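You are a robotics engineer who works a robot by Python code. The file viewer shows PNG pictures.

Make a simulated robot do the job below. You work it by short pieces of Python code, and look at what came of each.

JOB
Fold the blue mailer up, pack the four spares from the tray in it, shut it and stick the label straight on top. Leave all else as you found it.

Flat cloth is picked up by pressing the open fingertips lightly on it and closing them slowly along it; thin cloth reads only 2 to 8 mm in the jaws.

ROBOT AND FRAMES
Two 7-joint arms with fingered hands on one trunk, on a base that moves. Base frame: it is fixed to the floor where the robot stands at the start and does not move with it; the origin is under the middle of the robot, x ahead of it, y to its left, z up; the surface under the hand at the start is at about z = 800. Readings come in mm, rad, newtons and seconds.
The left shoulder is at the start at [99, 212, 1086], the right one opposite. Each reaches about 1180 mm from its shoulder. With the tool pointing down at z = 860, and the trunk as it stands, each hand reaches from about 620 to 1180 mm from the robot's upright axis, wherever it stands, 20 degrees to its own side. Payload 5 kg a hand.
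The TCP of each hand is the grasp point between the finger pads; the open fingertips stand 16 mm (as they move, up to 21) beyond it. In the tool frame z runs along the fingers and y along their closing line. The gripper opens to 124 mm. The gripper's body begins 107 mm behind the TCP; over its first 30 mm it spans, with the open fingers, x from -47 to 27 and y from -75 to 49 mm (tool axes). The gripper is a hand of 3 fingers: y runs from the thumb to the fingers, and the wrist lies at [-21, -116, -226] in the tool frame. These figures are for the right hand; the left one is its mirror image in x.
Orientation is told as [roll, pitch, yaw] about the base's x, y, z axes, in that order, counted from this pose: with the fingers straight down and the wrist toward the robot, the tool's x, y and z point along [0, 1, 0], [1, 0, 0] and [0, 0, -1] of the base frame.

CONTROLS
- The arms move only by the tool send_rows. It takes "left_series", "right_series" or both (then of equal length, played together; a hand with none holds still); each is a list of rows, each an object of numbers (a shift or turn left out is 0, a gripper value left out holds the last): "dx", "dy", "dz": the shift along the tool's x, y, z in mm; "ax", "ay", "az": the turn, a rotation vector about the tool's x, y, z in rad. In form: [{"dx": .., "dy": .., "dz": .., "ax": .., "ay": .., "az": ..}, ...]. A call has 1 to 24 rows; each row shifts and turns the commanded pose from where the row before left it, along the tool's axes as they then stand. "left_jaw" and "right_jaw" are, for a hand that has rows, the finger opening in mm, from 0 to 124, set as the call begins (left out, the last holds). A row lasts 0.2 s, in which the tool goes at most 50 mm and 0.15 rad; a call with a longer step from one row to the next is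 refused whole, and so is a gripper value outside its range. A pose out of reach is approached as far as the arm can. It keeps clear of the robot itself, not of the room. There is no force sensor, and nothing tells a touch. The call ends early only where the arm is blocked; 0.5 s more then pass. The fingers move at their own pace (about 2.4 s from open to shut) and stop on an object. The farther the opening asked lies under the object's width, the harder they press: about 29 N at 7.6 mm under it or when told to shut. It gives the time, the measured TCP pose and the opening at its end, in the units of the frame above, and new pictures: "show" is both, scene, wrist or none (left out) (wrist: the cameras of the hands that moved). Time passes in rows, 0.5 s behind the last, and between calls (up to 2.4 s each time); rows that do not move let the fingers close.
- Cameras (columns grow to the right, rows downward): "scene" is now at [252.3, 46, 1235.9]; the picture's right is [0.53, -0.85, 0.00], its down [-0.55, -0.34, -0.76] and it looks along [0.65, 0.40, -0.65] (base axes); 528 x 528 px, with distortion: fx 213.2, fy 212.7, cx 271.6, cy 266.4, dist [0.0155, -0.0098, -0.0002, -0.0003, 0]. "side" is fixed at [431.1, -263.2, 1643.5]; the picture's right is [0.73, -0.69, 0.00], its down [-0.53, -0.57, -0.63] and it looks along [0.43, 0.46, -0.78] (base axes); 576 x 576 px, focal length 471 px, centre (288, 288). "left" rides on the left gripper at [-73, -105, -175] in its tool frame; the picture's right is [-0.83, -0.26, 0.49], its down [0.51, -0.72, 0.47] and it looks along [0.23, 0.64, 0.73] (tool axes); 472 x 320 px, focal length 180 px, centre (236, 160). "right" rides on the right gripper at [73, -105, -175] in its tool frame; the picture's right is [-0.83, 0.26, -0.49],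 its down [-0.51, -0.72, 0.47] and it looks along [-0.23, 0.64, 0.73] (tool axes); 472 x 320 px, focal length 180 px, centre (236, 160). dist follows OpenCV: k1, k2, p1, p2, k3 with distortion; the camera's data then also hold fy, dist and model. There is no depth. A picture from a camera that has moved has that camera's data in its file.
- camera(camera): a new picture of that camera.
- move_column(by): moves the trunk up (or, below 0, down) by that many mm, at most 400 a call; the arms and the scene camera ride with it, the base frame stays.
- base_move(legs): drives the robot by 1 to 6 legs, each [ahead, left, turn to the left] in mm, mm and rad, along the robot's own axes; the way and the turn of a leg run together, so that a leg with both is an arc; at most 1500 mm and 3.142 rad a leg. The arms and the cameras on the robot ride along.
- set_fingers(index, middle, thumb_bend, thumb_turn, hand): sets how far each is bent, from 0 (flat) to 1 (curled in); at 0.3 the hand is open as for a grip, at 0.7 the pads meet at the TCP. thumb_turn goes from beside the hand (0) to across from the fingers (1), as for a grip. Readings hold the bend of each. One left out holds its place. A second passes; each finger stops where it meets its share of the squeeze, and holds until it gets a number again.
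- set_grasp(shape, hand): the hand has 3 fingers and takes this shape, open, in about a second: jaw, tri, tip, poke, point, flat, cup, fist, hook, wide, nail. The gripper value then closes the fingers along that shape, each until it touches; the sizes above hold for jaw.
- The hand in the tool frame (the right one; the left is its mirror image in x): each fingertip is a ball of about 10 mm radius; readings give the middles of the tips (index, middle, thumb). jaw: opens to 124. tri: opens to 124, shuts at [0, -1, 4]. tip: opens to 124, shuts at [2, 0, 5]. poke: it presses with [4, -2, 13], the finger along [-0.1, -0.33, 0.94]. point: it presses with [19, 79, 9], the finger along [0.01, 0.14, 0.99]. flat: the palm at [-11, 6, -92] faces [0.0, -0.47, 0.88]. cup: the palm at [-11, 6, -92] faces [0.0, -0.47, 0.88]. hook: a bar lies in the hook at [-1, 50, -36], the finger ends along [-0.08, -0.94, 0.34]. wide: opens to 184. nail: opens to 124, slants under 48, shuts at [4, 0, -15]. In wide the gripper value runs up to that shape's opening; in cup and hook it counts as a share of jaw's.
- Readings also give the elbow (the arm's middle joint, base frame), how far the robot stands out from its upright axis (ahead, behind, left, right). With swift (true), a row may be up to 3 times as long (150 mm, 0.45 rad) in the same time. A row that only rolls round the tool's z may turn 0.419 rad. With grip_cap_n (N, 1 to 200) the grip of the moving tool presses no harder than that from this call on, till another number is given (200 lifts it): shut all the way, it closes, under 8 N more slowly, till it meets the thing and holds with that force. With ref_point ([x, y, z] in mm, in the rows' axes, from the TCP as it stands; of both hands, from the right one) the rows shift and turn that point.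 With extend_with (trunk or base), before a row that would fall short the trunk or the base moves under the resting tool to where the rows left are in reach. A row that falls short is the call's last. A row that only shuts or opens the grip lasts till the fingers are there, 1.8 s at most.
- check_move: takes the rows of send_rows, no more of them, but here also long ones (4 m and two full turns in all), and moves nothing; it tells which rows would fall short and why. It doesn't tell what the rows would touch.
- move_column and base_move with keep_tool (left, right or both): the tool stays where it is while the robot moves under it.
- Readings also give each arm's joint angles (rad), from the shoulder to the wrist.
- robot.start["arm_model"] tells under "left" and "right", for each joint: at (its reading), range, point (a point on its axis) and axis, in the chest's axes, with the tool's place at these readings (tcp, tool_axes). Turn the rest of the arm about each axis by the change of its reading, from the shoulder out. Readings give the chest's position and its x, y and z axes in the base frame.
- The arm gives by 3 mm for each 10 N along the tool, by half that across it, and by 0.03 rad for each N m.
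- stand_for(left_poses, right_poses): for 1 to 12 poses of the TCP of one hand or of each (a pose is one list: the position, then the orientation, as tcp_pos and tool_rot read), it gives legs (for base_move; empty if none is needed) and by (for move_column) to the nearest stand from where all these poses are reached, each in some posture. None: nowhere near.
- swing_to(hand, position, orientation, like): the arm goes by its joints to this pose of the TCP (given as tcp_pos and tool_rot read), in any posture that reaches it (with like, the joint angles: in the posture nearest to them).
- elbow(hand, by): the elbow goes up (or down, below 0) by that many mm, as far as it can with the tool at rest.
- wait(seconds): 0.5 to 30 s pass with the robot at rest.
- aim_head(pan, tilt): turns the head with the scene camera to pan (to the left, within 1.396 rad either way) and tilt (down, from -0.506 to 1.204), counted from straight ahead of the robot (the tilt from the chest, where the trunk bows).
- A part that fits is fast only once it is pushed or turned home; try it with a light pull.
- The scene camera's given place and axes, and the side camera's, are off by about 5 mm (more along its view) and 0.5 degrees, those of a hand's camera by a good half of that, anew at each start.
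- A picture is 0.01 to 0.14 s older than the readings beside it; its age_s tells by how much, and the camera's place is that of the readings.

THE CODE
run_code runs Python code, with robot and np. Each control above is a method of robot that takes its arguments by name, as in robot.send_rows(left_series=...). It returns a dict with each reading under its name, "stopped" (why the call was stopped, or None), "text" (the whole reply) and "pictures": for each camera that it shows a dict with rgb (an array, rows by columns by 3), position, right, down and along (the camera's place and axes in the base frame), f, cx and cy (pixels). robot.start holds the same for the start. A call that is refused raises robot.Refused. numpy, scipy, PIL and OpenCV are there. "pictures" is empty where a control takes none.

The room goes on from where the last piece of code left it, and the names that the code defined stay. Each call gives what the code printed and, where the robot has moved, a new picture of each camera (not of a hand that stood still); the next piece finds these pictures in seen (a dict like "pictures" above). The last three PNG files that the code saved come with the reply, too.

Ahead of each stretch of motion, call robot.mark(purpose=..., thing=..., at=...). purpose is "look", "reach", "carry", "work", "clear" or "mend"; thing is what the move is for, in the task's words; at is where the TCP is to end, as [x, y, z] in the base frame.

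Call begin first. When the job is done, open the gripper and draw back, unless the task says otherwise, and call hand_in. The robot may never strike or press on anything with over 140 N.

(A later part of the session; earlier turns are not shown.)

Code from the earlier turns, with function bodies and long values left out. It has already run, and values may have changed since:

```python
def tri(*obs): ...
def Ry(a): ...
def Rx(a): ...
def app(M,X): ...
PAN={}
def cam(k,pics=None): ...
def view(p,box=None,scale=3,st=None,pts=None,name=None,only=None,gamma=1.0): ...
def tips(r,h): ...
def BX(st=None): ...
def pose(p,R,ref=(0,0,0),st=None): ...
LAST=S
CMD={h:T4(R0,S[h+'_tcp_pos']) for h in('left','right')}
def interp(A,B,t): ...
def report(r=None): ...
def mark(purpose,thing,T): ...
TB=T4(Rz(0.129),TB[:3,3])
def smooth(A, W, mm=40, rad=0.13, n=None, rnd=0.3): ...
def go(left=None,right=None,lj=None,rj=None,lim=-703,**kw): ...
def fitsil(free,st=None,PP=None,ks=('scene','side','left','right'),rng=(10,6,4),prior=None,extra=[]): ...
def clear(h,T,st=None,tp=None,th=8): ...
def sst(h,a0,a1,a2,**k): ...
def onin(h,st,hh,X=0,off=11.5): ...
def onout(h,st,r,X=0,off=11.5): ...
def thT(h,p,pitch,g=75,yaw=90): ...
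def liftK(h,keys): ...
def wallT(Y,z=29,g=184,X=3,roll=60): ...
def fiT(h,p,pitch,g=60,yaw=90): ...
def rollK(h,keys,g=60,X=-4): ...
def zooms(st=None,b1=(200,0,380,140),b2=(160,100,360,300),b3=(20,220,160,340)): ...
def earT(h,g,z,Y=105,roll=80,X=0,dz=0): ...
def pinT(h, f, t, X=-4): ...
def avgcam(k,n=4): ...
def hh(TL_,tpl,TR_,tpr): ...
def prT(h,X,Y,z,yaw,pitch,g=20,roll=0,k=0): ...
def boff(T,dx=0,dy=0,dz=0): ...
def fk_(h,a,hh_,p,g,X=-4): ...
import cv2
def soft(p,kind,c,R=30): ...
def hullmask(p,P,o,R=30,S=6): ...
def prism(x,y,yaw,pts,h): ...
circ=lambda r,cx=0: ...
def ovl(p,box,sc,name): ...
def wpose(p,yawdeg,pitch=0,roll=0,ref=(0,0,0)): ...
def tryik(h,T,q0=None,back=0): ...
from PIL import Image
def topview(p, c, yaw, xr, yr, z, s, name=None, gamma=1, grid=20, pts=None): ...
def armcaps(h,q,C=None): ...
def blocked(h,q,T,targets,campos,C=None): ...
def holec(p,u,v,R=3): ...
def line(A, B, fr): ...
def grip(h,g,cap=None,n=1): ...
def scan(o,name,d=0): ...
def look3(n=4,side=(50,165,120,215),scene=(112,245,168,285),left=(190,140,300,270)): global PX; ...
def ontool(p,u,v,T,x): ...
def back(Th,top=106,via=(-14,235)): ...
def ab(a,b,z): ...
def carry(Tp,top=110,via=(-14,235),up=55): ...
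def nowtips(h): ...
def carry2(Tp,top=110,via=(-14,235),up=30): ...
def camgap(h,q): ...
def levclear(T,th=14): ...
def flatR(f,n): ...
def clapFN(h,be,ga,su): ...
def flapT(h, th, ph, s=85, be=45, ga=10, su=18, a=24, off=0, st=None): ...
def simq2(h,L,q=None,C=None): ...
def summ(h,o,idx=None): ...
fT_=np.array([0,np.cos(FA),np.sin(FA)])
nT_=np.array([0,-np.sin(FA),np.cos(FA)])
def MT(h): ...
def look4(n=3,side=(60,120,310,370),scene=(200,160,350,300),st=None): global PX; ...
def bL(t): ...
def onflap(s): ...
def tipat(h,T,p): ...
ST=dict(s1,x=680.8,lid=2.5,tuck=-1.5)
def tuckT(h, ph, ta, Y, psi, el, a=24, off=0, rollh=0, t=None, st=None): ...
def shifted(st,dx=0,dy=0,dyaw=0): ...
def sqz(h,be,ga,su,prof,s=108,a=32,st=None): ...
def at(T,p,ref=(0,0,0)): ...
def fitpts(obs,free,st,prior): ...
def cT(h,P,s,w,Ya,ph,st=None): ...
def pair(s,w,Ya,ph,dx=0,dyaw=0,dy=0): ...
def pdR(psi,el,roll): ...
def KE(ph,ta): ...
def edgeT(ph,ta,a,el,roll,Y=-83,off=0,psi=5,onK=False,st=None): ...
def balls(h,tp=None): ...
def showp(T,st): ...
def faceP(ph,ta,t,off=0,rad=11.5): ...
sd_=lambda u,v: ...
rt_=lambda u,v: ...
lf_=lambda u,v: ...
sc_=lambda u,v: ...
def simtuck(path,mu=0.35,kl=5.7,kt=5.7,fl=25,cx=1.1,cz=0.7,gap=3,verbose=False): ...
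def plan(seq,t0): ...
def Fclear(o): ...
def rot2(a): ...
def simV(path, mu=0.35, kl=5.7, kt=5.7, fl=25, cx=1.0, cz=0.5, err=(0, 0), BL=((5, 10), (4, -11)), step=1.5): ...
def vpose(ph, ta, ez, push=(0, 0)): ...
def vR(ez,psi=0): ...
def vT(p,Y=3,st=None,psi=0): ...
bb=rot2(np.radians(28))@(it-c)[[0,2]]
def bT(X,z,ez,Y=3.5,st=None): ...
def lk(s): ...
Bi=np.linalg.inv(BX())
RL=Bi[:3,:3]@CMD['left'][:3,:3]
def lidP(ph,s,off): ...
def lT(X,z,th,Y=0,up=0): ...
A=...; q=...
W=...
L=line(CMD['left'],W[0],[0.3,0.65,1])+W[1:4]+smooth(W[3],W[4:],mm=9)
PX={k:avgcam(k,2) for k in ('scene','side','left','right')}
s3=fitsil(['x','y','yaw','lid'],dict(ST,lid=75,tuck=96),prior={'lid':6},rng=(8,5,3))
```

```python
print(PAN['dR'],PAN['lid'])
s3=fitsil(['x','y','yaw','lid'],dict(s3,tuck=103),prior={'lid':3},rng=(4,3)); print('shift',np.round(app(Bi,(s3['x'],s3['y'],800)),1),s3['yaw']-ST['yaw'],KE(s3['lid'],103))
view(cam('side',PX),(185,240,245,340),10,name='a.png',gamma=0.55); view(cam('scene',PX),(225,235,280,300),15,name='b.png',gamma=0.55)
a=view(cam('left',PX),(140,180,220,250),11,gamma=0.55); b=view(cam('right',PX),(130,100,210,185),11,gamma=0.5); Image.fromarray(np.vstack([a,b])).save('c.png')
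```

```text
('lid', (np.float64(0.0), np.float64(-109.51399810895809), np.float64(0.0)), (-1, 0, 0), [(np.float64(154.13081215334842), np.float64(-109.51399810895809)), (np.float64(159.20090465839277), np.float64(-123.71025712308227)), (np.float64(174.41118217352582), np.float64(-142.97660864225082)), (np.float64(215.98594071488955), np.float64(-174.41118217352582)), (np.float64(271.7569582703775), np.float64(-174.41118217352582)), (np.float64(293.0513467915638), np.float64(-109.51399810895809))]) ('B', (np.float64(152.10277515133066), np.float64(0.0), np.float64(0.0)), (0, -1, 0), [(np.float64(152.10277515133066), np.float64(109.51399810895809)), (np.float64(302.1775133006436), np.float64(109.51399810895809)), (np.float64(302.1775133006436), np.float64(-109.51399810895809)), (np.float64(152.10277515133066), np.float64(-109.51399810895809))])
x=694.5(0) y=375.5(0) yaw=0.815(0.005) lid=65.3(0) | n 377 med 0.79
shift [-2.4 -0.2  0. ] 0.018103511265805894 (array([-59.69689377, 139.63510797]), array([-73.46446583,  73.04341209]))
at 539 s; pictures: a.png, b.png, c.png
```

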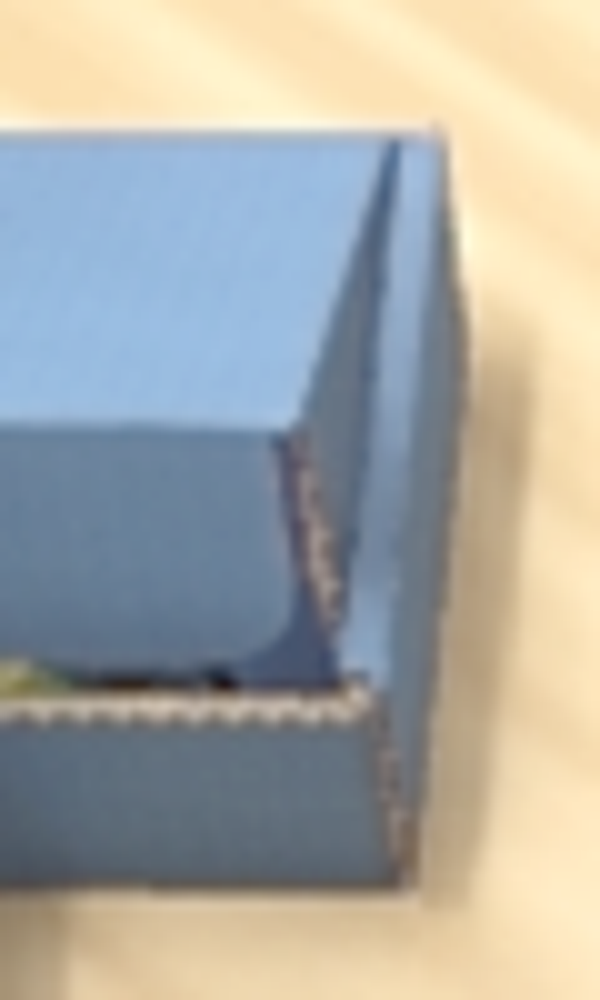

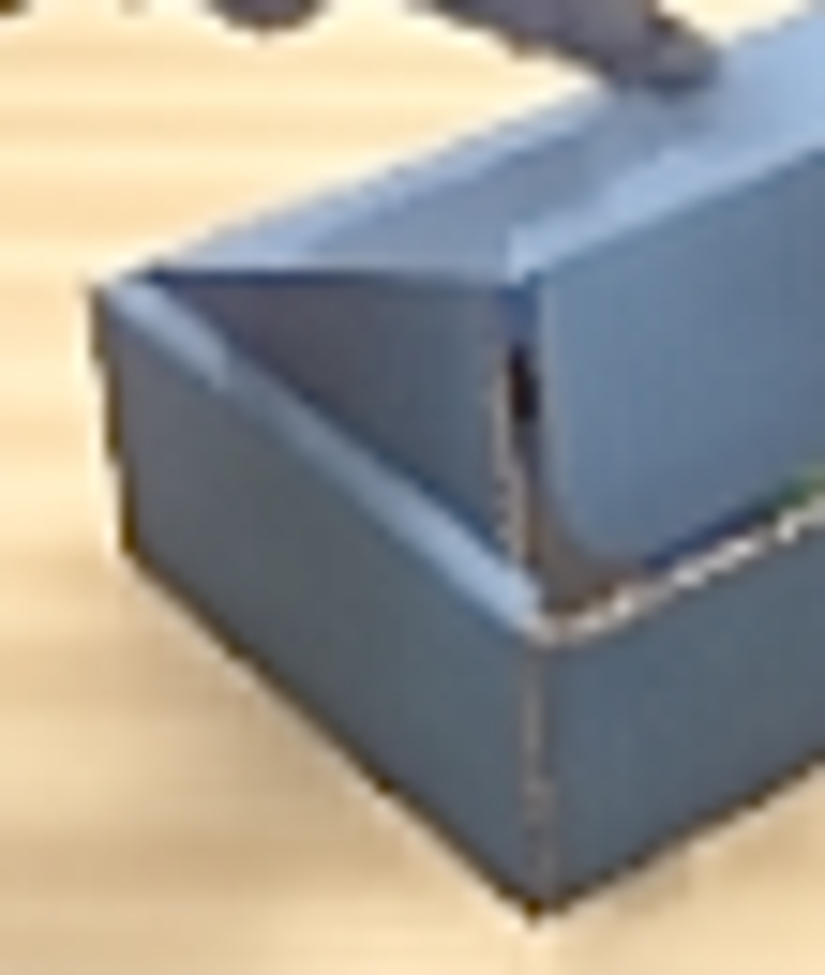

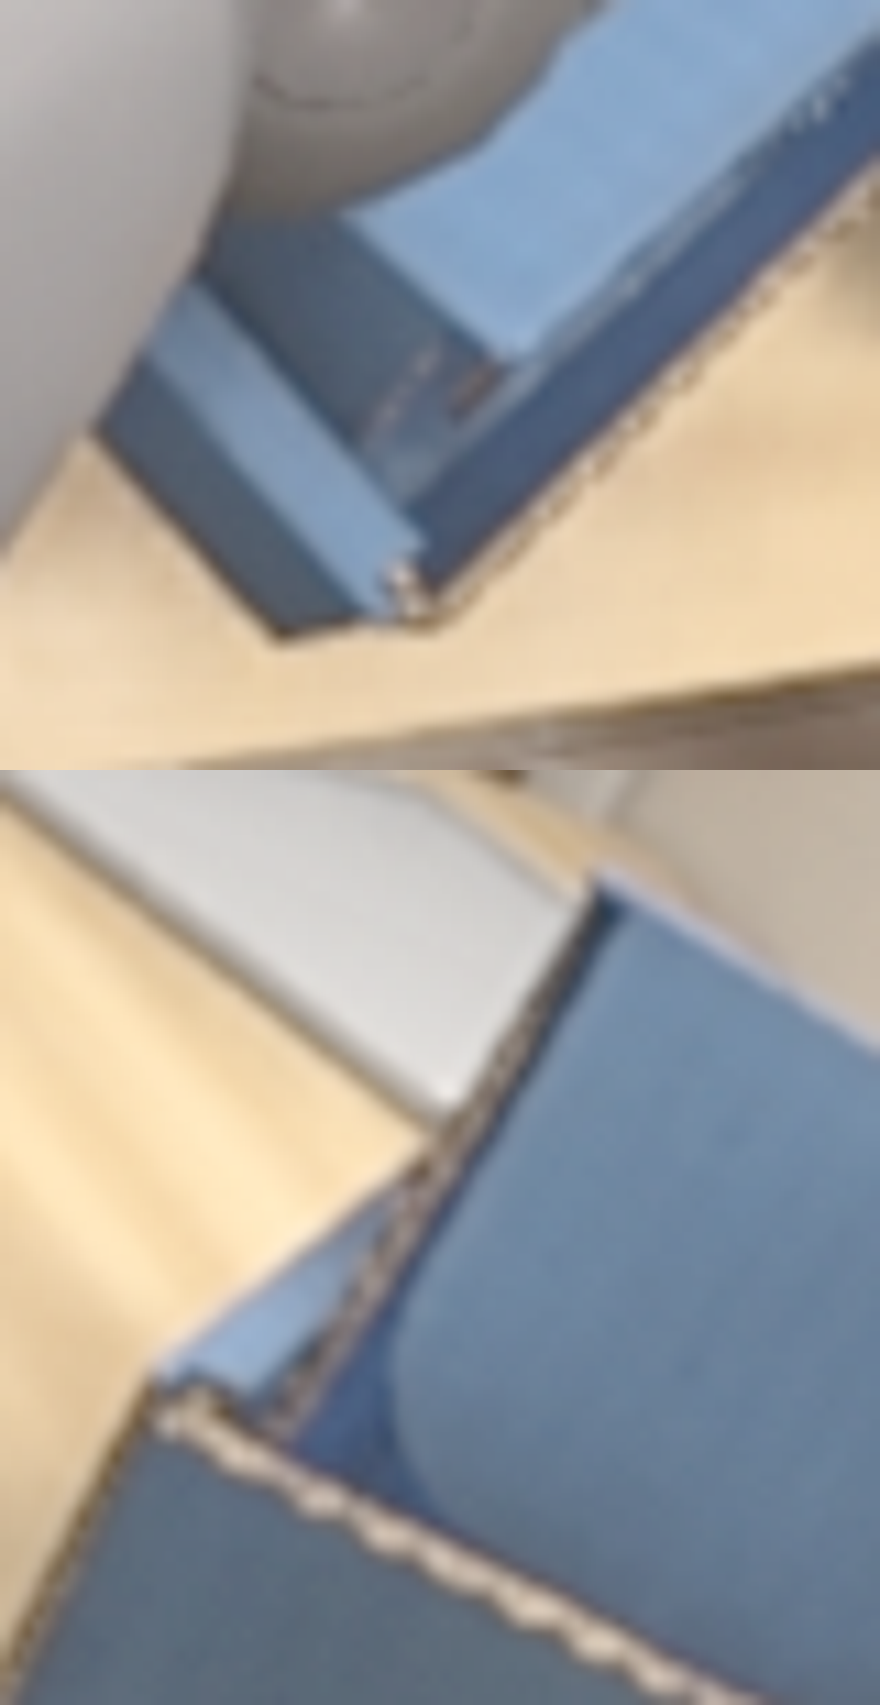

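```python
WR=[bT(-85,89.5,-58,5),bT(-93,96,-58,4),bT(-93,128,-57,-2),bT(-76,159,-56,-10),bT(-52,157,-56,-15)]
LR=[CMD['right'],CMD['right']]+[WR[0],interp(WR[0],WR[1],0.5)]+smooth(interp(WR[0],WR[1],0.5),WR[1:],mm=20)
TL=lT(20.5,93,21,-3,6); LL=line(CMD['left'],TL,[0.4,0.75,1])
print(len(LR),hh(TL,'flat',LR[-1],0),hh(TL,'flat',bT(*lidP(76,135,9),-56,-15),0),[clear('right',T,dict(s3,tuck=97),tp=0,th=6) for T in LR[4:]])
mark('reach','blue mailer lid',LR[-1])
r=go(left=LL,right=LR); report()
PX={k:avgcam(k,2) for k in ('scene','side','left','right')}
s3=fitsil(['x','y','yaw','lid'],dict(s3,lid=69,tuck=96),prior={'lid':8},rng=(9,5,3)); print('shift',np.round(app(Bi,(s3['x'],s3['y'],800)),1),s3['yaw']-ST['yaw'],KE(s3['lid'],96)); lk(s3)
```

```text
9 Lth-RidxD +15 Lth-RidxP +12 ['', '', '', '', '']
right elbow y min/end -563 -540
right elbow now [-308. -539.  166.]
left tcp [-89.9  57.8 145.2] err [-1.  1.  3.] [-0.01  -0.012 -0.002] gap 119.2 q [1.65, 0.65, -0.81, 1.85, 1.34, -1.16, 1.41]
    tips(box) [[12.4, -9.0, 130.2], [20.9, -2.9, 96.3], [-8.2, 12.2, 188.5]] tool [[-15.5, 117.7, -32.3], [15.8, 132.3, -24.1], [-50.7, 68.8, -57.6]] [0.01, 0.0, 0.7, 0.0]
right tcp [-57.7 -17.2 158. ] err [ 2.  -2.2  0.2] [-0.005 -0.005 -0.001] gap 0.0 q [1.78, 0.87, -1.05, 1.95, 0.88, -0.69, 0.51]
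    tips(box) [[-51.8, -7.7, 156.8], [-54.3, -33.7, 156.2], [-59.2, -19.5, 154.0]] tool [[9.6, 4.2, 4.2], [-16.4, 1.9, 3.6], [-2.3, -3.5, 2.5]] [0.71, 0.72, 0.73, 1.0]
x=686.6(0) y=368.7(0) yaw=0.829(0.004) lid=76.0(0) | n 459 med 0.73
shift [-12.9   0.7   0. ] 0.032016890413303245 (array([-68.96660658, 113.19893712]), array([-78.38904103,  45.85491193]))
at 542 s; pictures: scene, right, left, side, a.png, b.png, c.png
```

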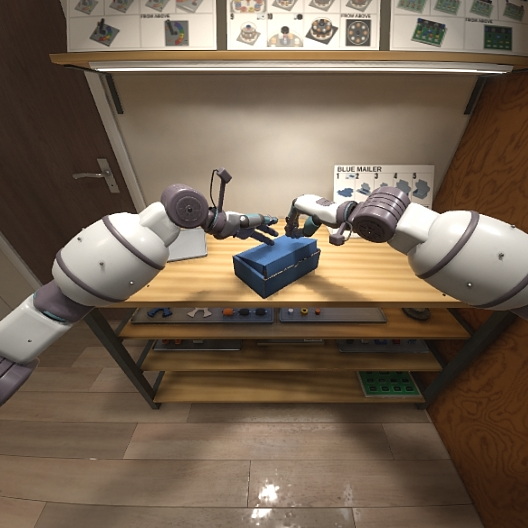

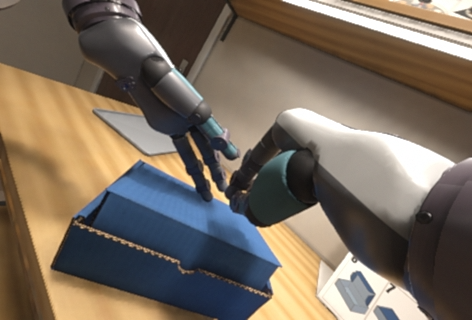

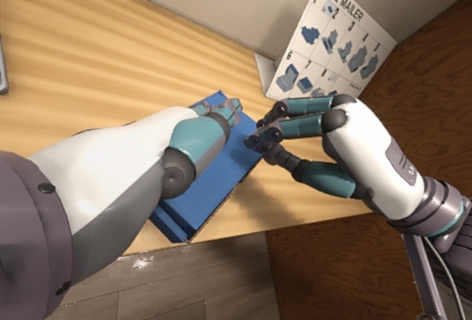

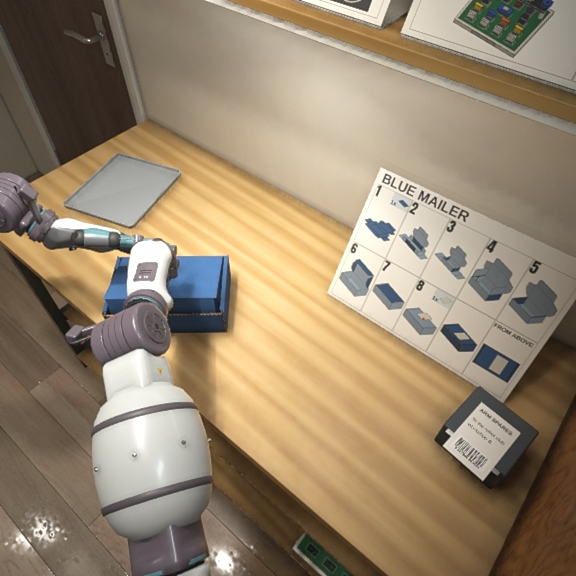

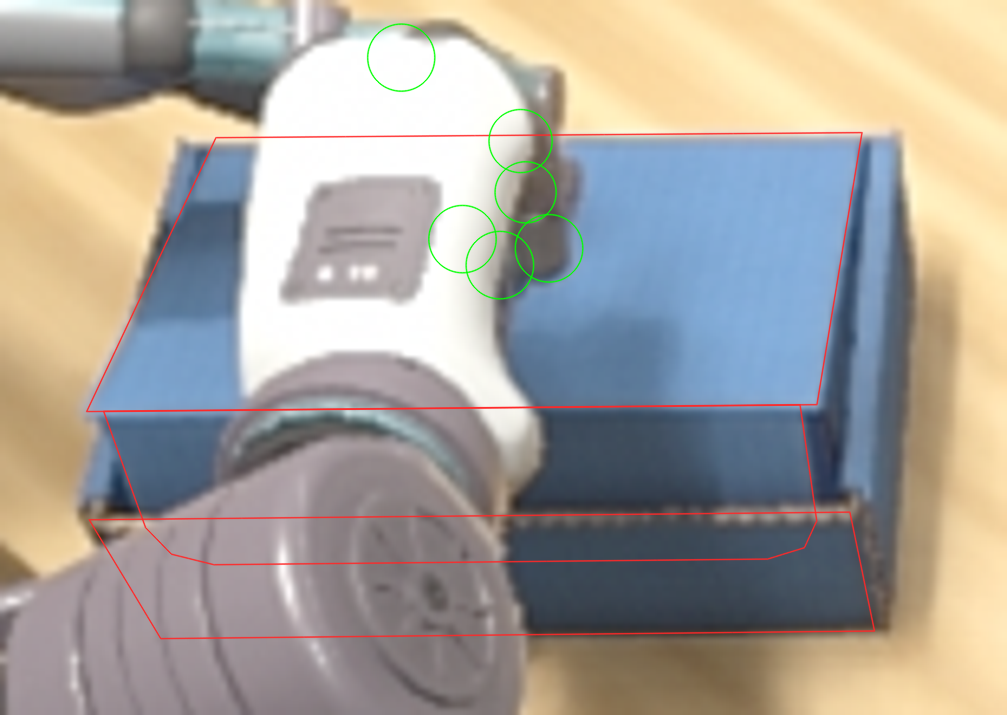

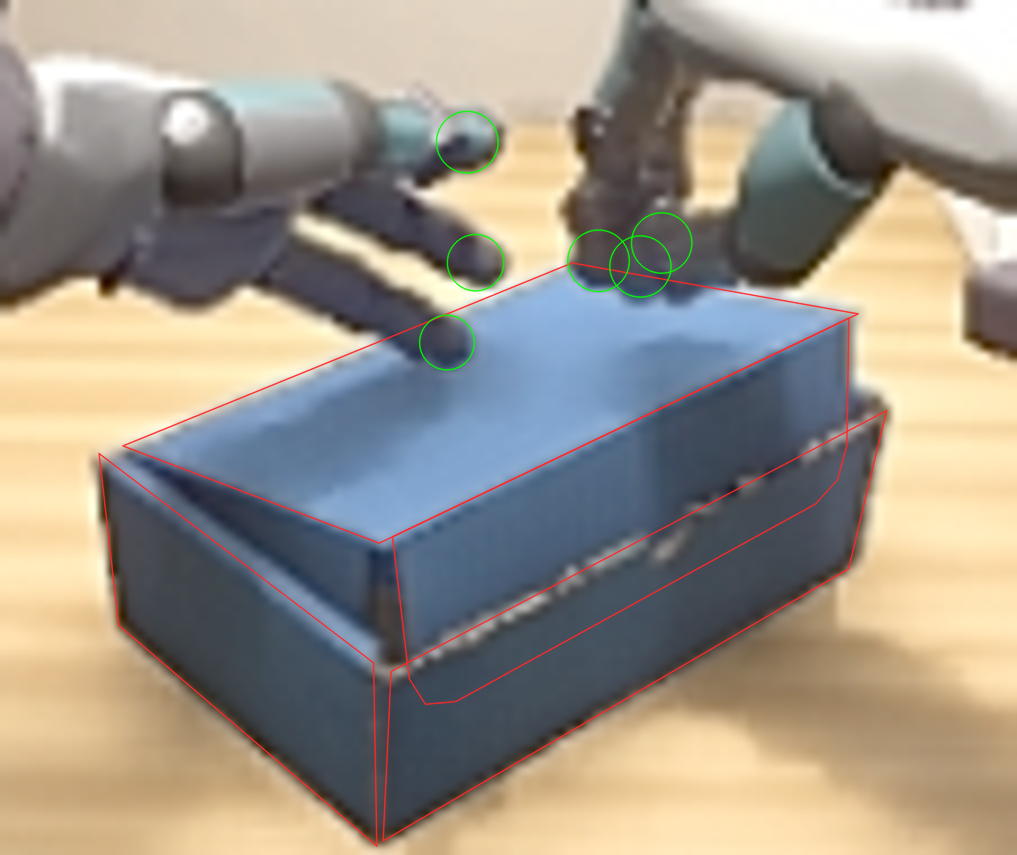

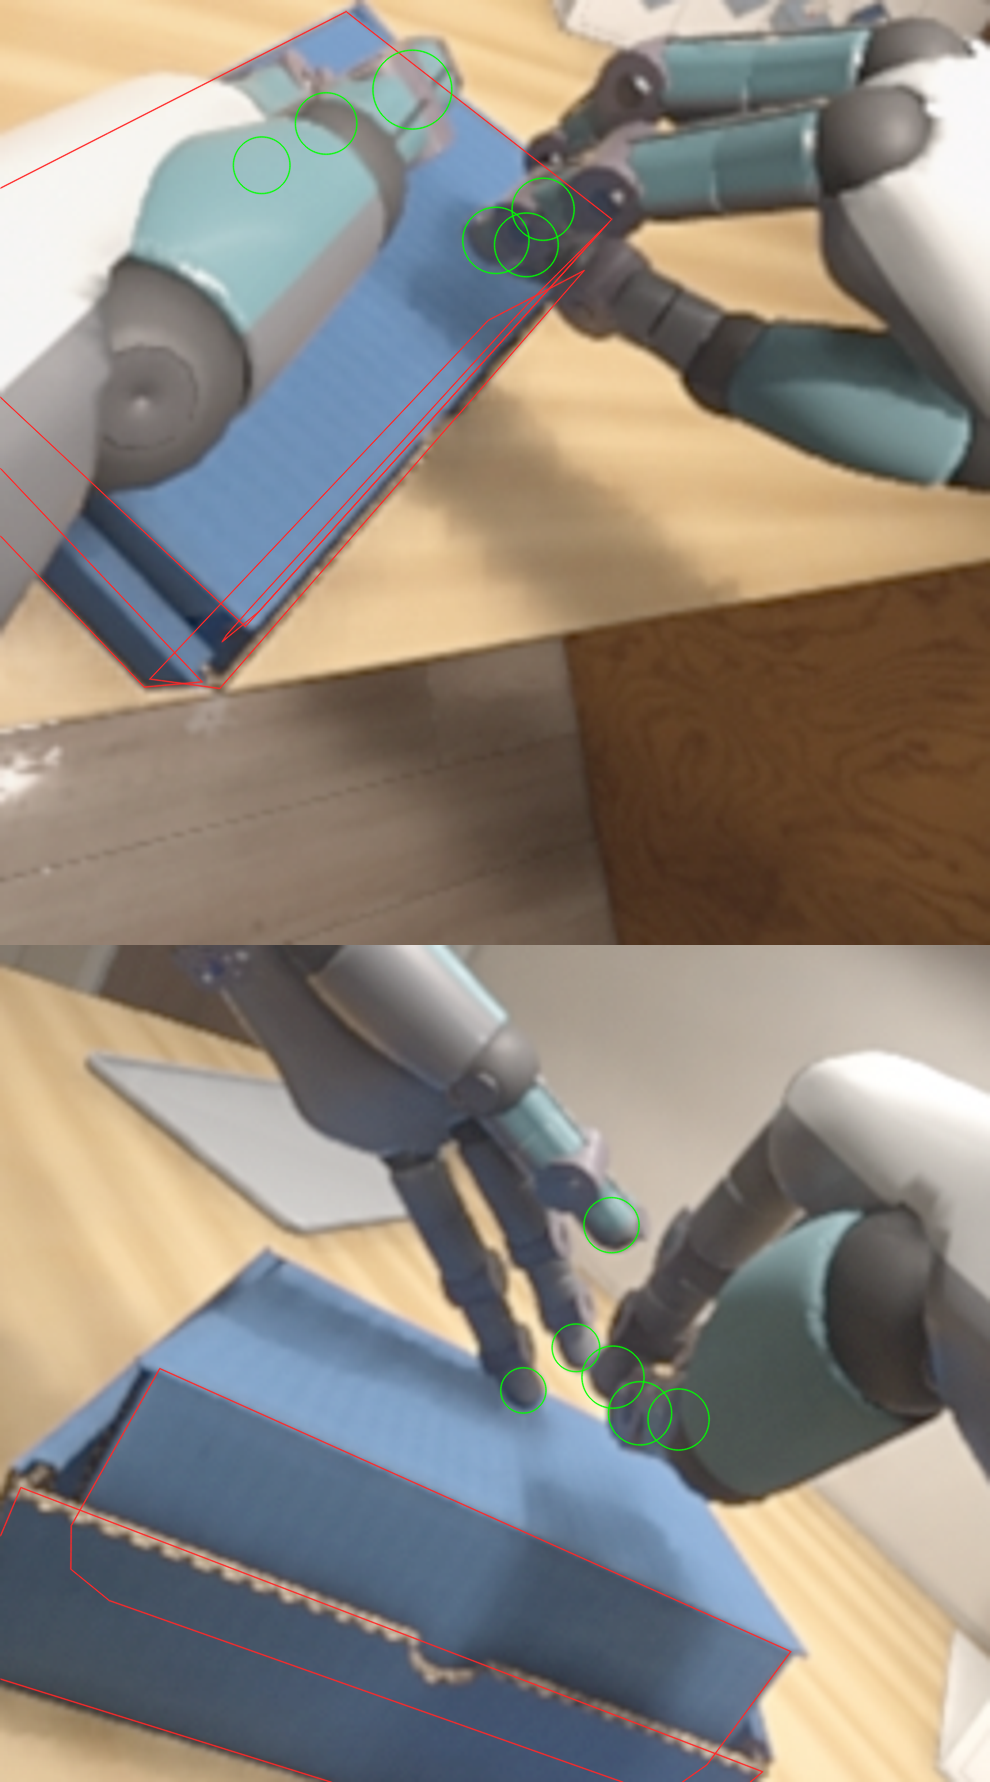

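```python
ST.update(s3); ST['tuck']=94; Bi=np.linalg.inv(BX())
print('corner to bench edge',np.round(app(np.linalg.inv(TB)@BX(),[(-80,122,0),(80,122,0),(-80,-122,0)]),0))
def bT(X,z,ez,Y=3.5,st=None,psi=-2):
    p=np.array([X,z])-rot2(np.radians(ez))@bb; return pose((p[0],Y,p[1]),vR(ez,psi),st=st)
W=[bT(-46,122,-56,-12),bT(-49.5,104,-56,-12),bT(-52,90,-56,-12),bT(-52.3,83,-56,-12)]
L=line(CMD['right'],W[0],[0.45,0.8,1])+line(W[0],W[1],[0.5,1])+line(W[1],W[2],[0.5,1])+line(W[2],W[3],[0.55,1])
print(hh(CMD['left'],'flat',L[-1],0),hh(CMD['left'],'flat',L[2],0),clear('right',L[-1],dict(ST,lid=91),tp=0,th=6))
mark('work','blue mailer lid',L[-1])
r=go(right=L); report()
PX={k:avgcam(k,2) for k in ('scene','side','left','right')}
s3=fitsil(['x','y','yaw','lid'],dict(ST,lid=90,tuck=90,F=87),prior={'lid':4},rng=(5,3)); print('shift',np.round(app(Bi,(s3['x'],s3['y'],800)),1),s3['yaw']-ST['yaw']); lk(s3)
```

```text
corner to bench edge [[   3.   32.    0.]
 [ 125.  135.    0.]
 [ 160. -155.    0.]]
Lth-RidxP +41 Lth-RidxP +17 F:thT+2 lid:thT+4 tuck:thT+4
right elbow y min/end -548 -548
right elbow now [-332. -548.  134.]
left tcp [-74.3  60.1 144.5] err [-0.1  1.6  2.3] [ 0.001 -0.002 -0.003] gap 119.2 q [1.65, 0.64, -0.81, 1.84, 1.35, -1.17, 1.42]
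    tips(box) [[25.5, -9.8, 127.7], [32.5, -3.0, 95.1], [6.2, 11.4, 186.5]] tool [[-15.5, 117.7, -32.3], [15.0, 130.5, -24.0], [-50.7, 68.8, -57.6]] [0.01, 0.0, 0.7, 0.0]
right tcp [-58.4 -11.7  89.9] err [1.6 0.3 6.1] [-0.006 -0.007  0.002] gap 0.0 q [1.67, 0.89, -1.06, 1.97, 0.78, -0.59, 0.53]
    tips(box) [[-50.7, -2.9, 88.4], [-55.3, -28.2, 88.1], [-60.0, -13.8, 87.4]] tool [[9.1, 5.3, 5.4], [-16.4, 1.9, 3.6], [-2.1, -2.7, 1.2]] [0.71, 0.72, 0.74, 1.0]
x=686.5(0) y=368.7(0) yaw=0.823(0.004) lid=90.0(4) | n 416 med 0.71
shift [-0.1  0.1  0. ] -0.006062970196390793
at 544 s; pictures: scene, right, side, a.png, b.png, c.png
```

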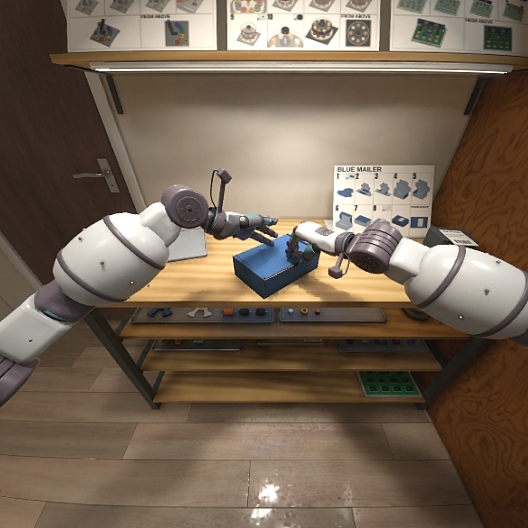

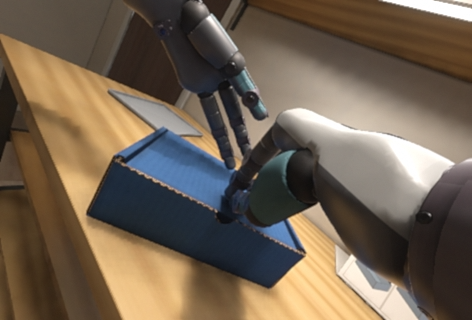

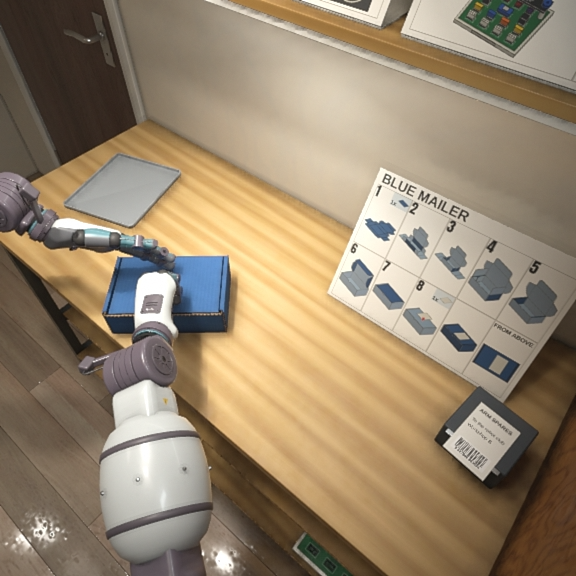

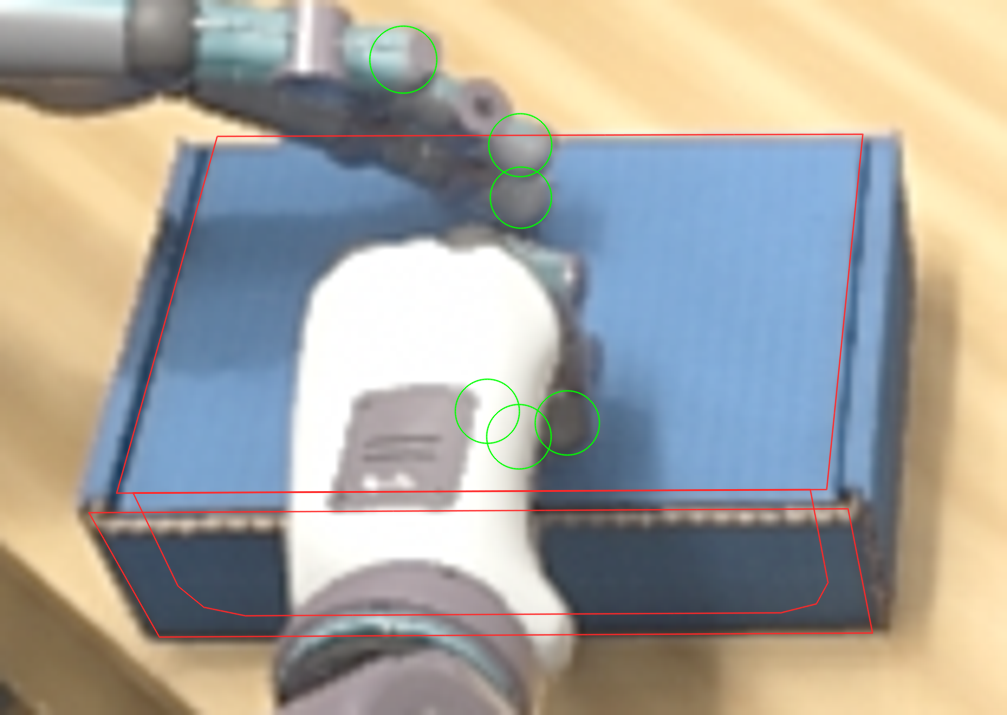

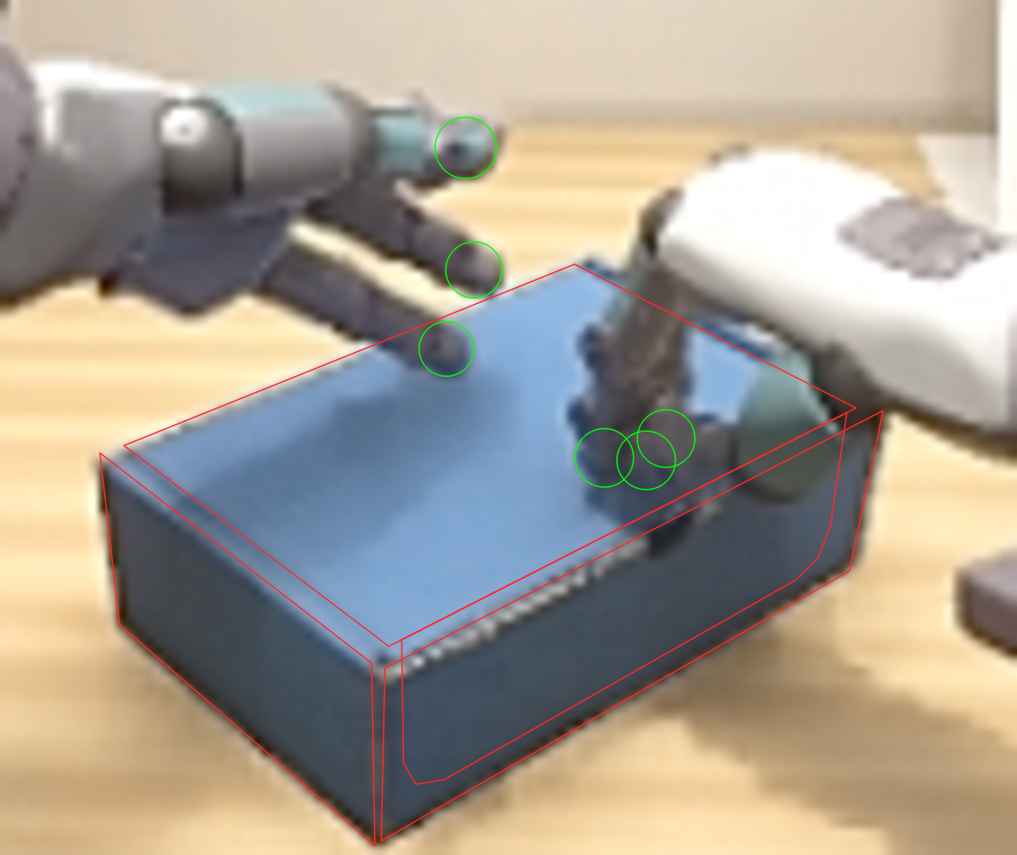

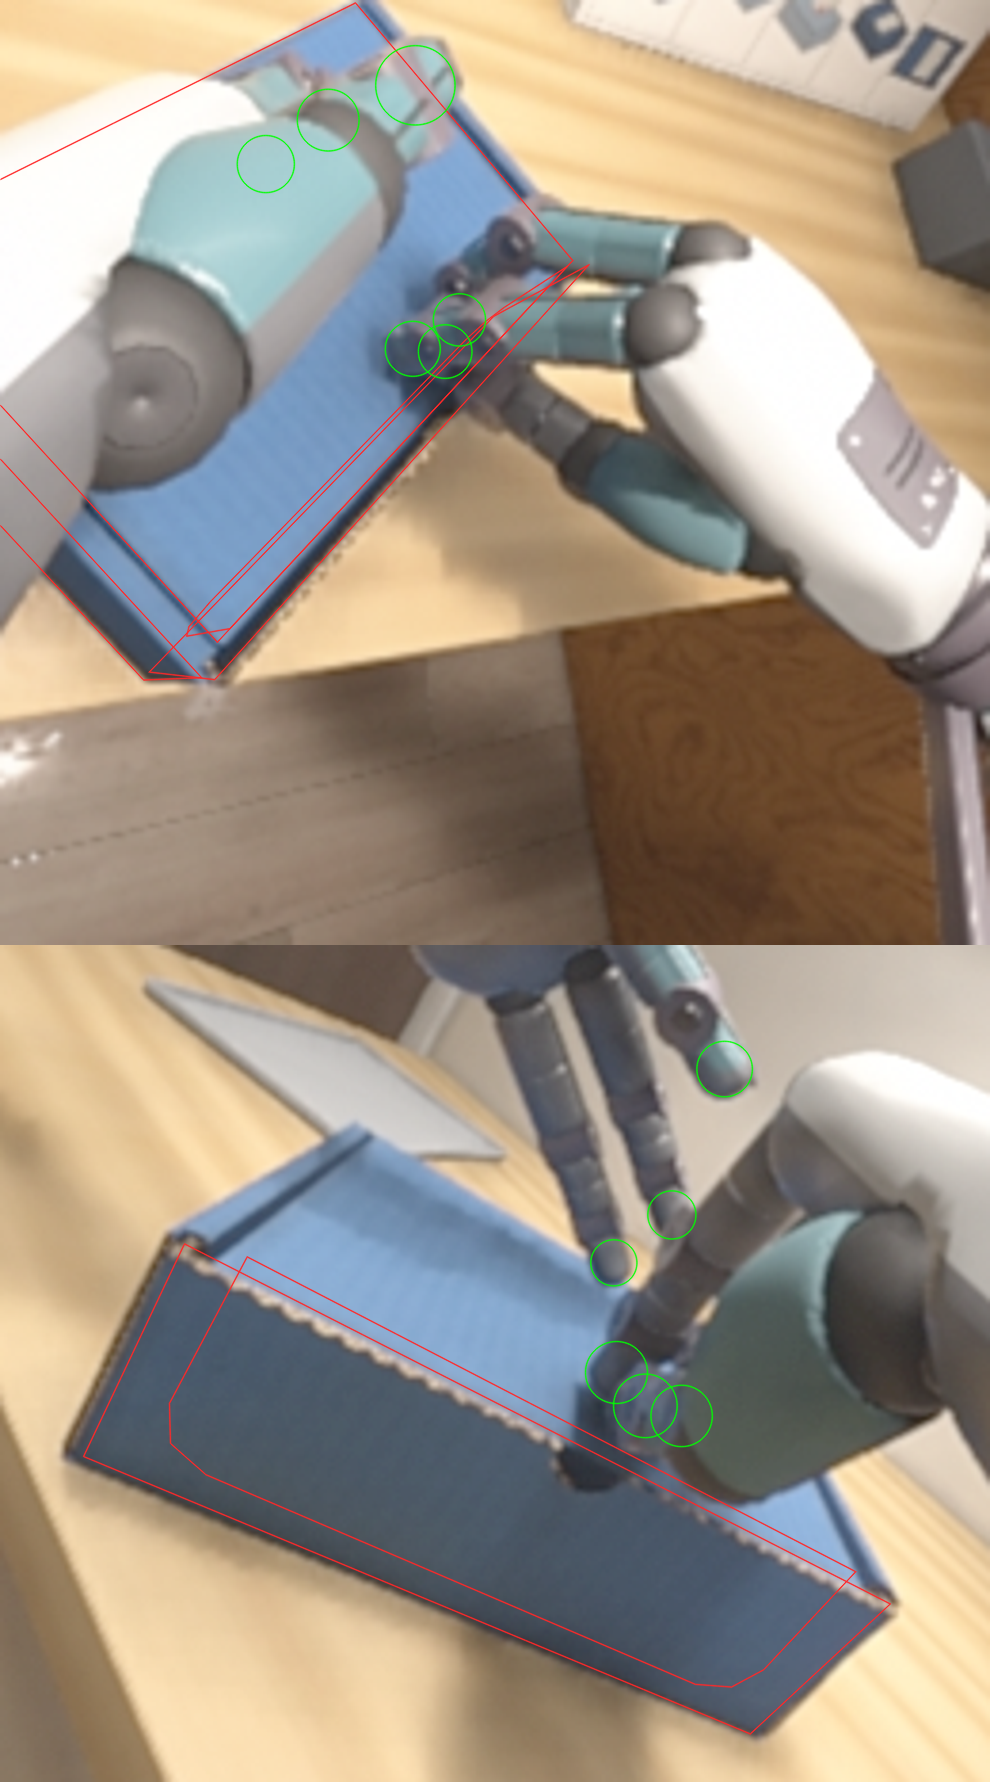

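```python
ST.update(s3); Bi=np.linalg.inv(BX())
PX={k:avgcam(k,8) for k in ('scene','side','left')}
view(cam('side',PX),(425,375,550,500),8,name='a.png',gamma=0.8); view(cam('side',PX),(385,280,545,405),6.5,name='b.png')
a=view(cam('scene',PX),(410,205,490,270),11,gamma=0.8); b=view(cam('left',PX),(310,90,390,170),11,gamma=0.8); Image.fromarray(np.vstack([a,b])).save('c.png')
```

```text
at 544 s; pictures: a.png, b.png, c.png
```

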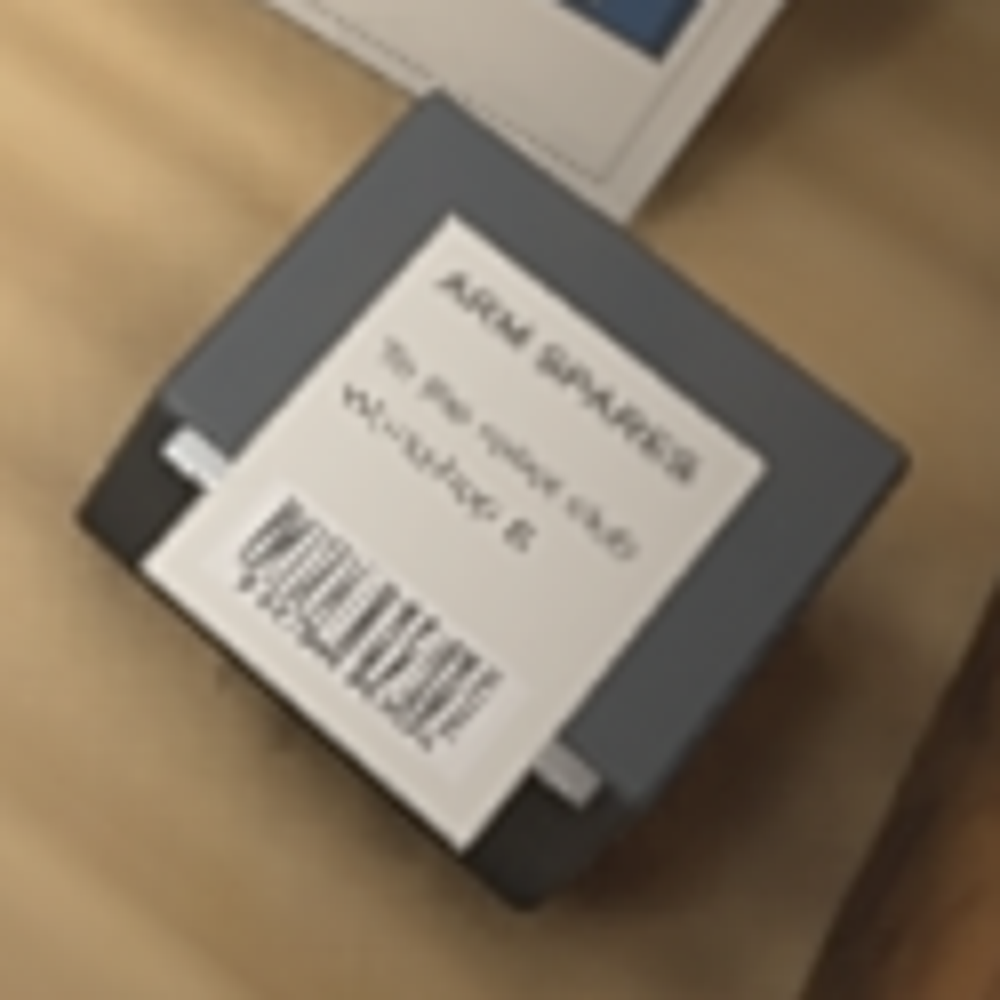

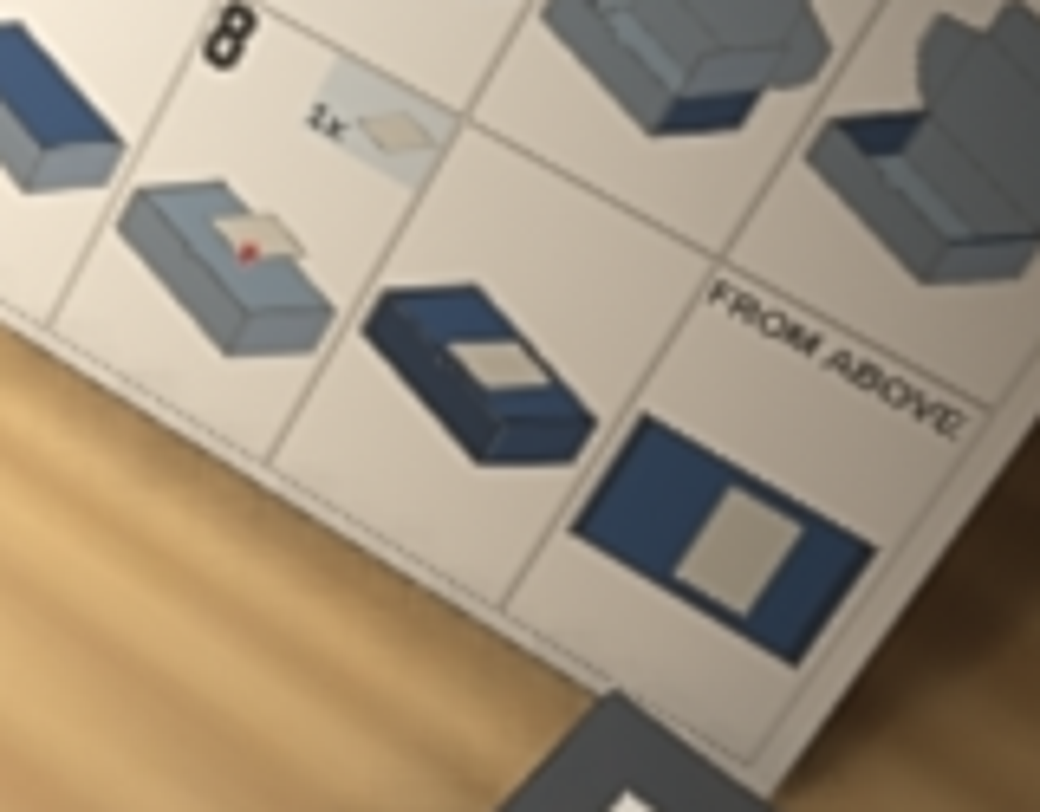

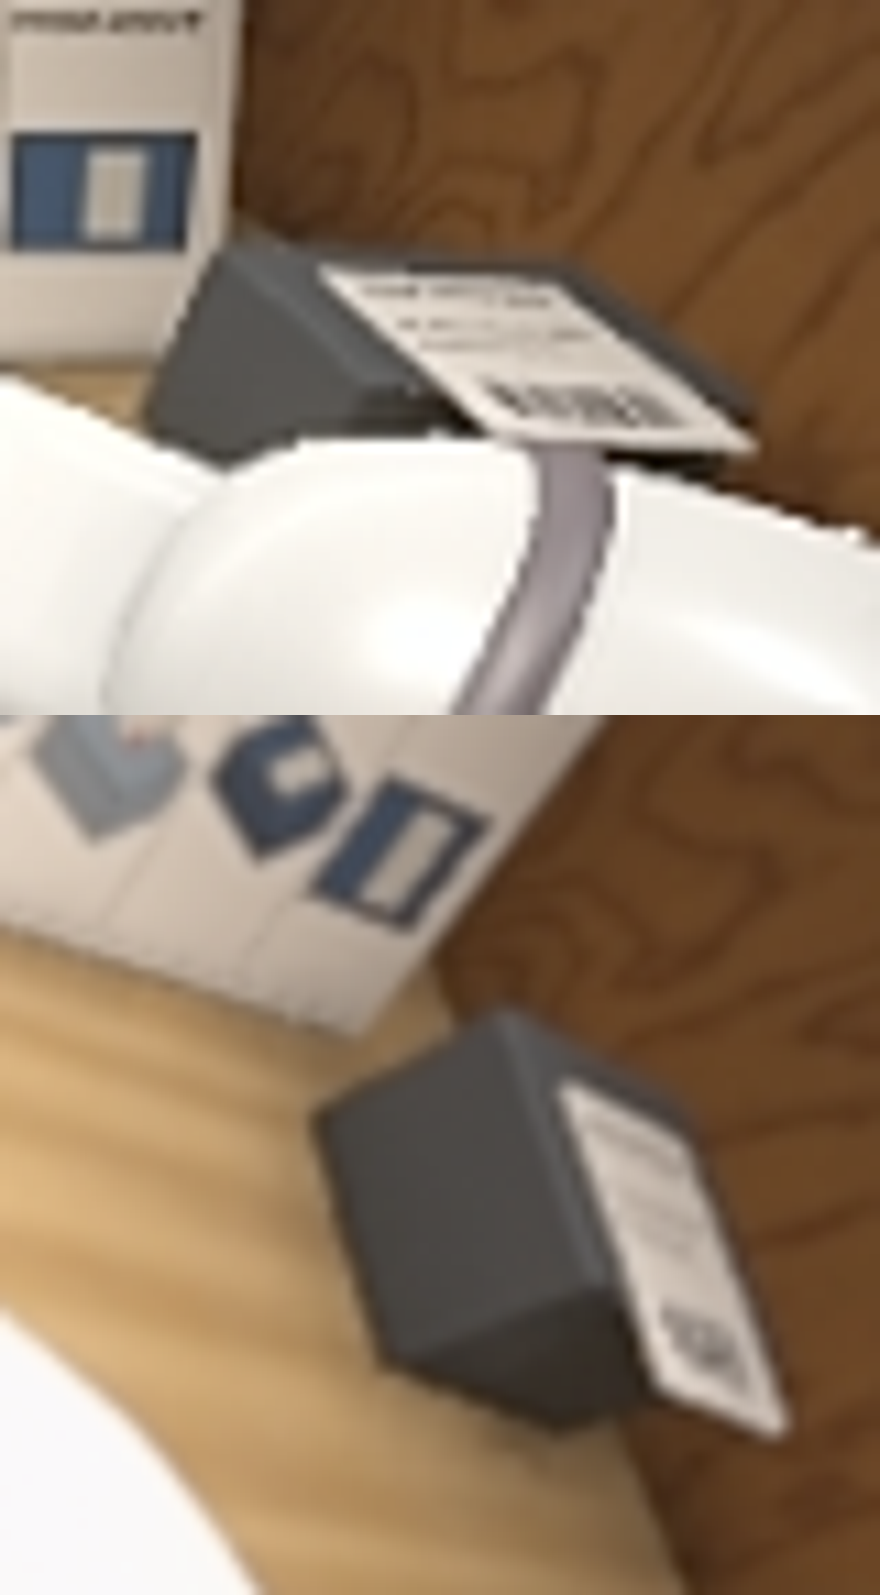

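```python
p=cam('side',PX); PX['side']=avgcam('side',24); rgb=PX['side']['rgb']
q=np.array([(641,412),(878,549),(797,668),(568,530)])/6.5+(385,280)
s=3; dst=np.array([(0,0),(246,0),(246,156),(0,156)],float)*s+(150,130)
H=cv2.getPerspectiveTransform((q-0.5).astype(np.float32),dst.astype(np.float32)); im=cv2.warpPerspective(rgb,H,(1050,720),flags=cv2.INTER_CUBIC)
im=np.clip(im*1.4,0,255).astype(np.uint8); Image.fromarray(im).save('a.png')
row=im[330:400].mean(0)[:,0]; col=im[:,520:640].mean(1)[:,0]
def edges(v):
    d=np.abs(np.gradient(cv2.GaussianBlur(v[None],(0,0),3)[0])); return [i for i in range(5,len(d)-5) if d[i]==d[max(0,i-20):i+20].max() and d[i]>1.5]
print([round((i-150)/s,1) for i in edges(row)],[round((i-130)/s,1) for i in edges(col)])
H2=np.array([[0.55,0,1020],[0,0.55,200],[0,0,1]])@H; im=cv2.warpPerspective(rgb,H2,(1600,650),flags=cv2.INTER_CUBIC); Image.fromarray(np.clip(im*1.25,0,255).astype(np.uint8)).save('b.png')
S=lambda u,v:(cam('side',PX),u/8+425,v/8+375); C=lambda u,v:(cam('scene',PX),u/11+410,v/11+205); Lf=lambda u,v:(cam('left',PX),u/11+310,(v-715)/11+90)
for n,ob in dict(backL=[S(452,211),C(315,266),Lf(558,1080)],backR=[S(770,465),C(560,283),Lf(678,1135)],frontR=[S(462,856),C(762,449),Lf(792,1440)],frontL=[S(137,568),C(492,441),Lf(655,1388)],dTopBL=[S(437,88),C(235,238),Lf(507,1008)],dTopFL=[S(160,392),C(360,388),Lf(592,1292)],dBotFL=[S(75,517),Lf(385,1365)],dBotFR=[S(528,912),Lf(565,1435)],dTopBR=[S(912,457),C(580,262),Lf(690,1110)]).items():
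    X,e=tri(*ob); print(n,np.round(X,1),np.round(app(np.linalg.inv(TB),X)),[x.tolist() for x in e])
```

```text
[-28.7, 1.3, 106.3, 181.7, 246.7, 293.3] [-1.7, 20.0, 138.0, 158.0]
backL [ 936.  -234.9  874.2] [ 312. -640.   74.] [[0.5, -0.5], [-0.6, 0.7], [0.8, -0.1]]
backR [ 935.9 -313.7  873.6] [ 302. -719.   74.] [[1.2, -0.7], [-1.1, 0.4], [0.8, 0.5]]
frontR [ 816.9 -310.7  873.8] [ 184. -700.   74.] [[0.1, -1.0], [0.0, 0.7], [0.5, -0.1]]
frontL [ 819.6 -233.6  870.5] [ 197. -624.   70.] [[0.5, -0.2], [-0.6, 0.4], [0.7, 0.1]]
dTopBL [ 959.3 -217.2  873.9] [ 338. -626.   74.] [[0.8, 0.1], [-1.1, 0.5], [1.0, 0.0]]
dTopFL [ 853. -214.  870.] [ 233. -609.   70.] [[-0.7, 0.5], [0.2, 0.4], [0.3, -0.8]]
dBotFL [ 854.2 -213.9  800.9] [ 234. -609.    1.] [[0.2, -0.4], [-0.0, 0.2]]
dBotFR [ 853.9 -332.4  798.4] [ 218. -727.   -2.] [[0.1, -0.2], [0.0, 0.1]]
dTopBR [ 956.4 -333.5  873.4] [ 320. -741.   73.] [[0.2, 0.5], [-0.6, 0.3], [0.6, -0.2]]
at 544 s; pictures: a.png, b.png
```

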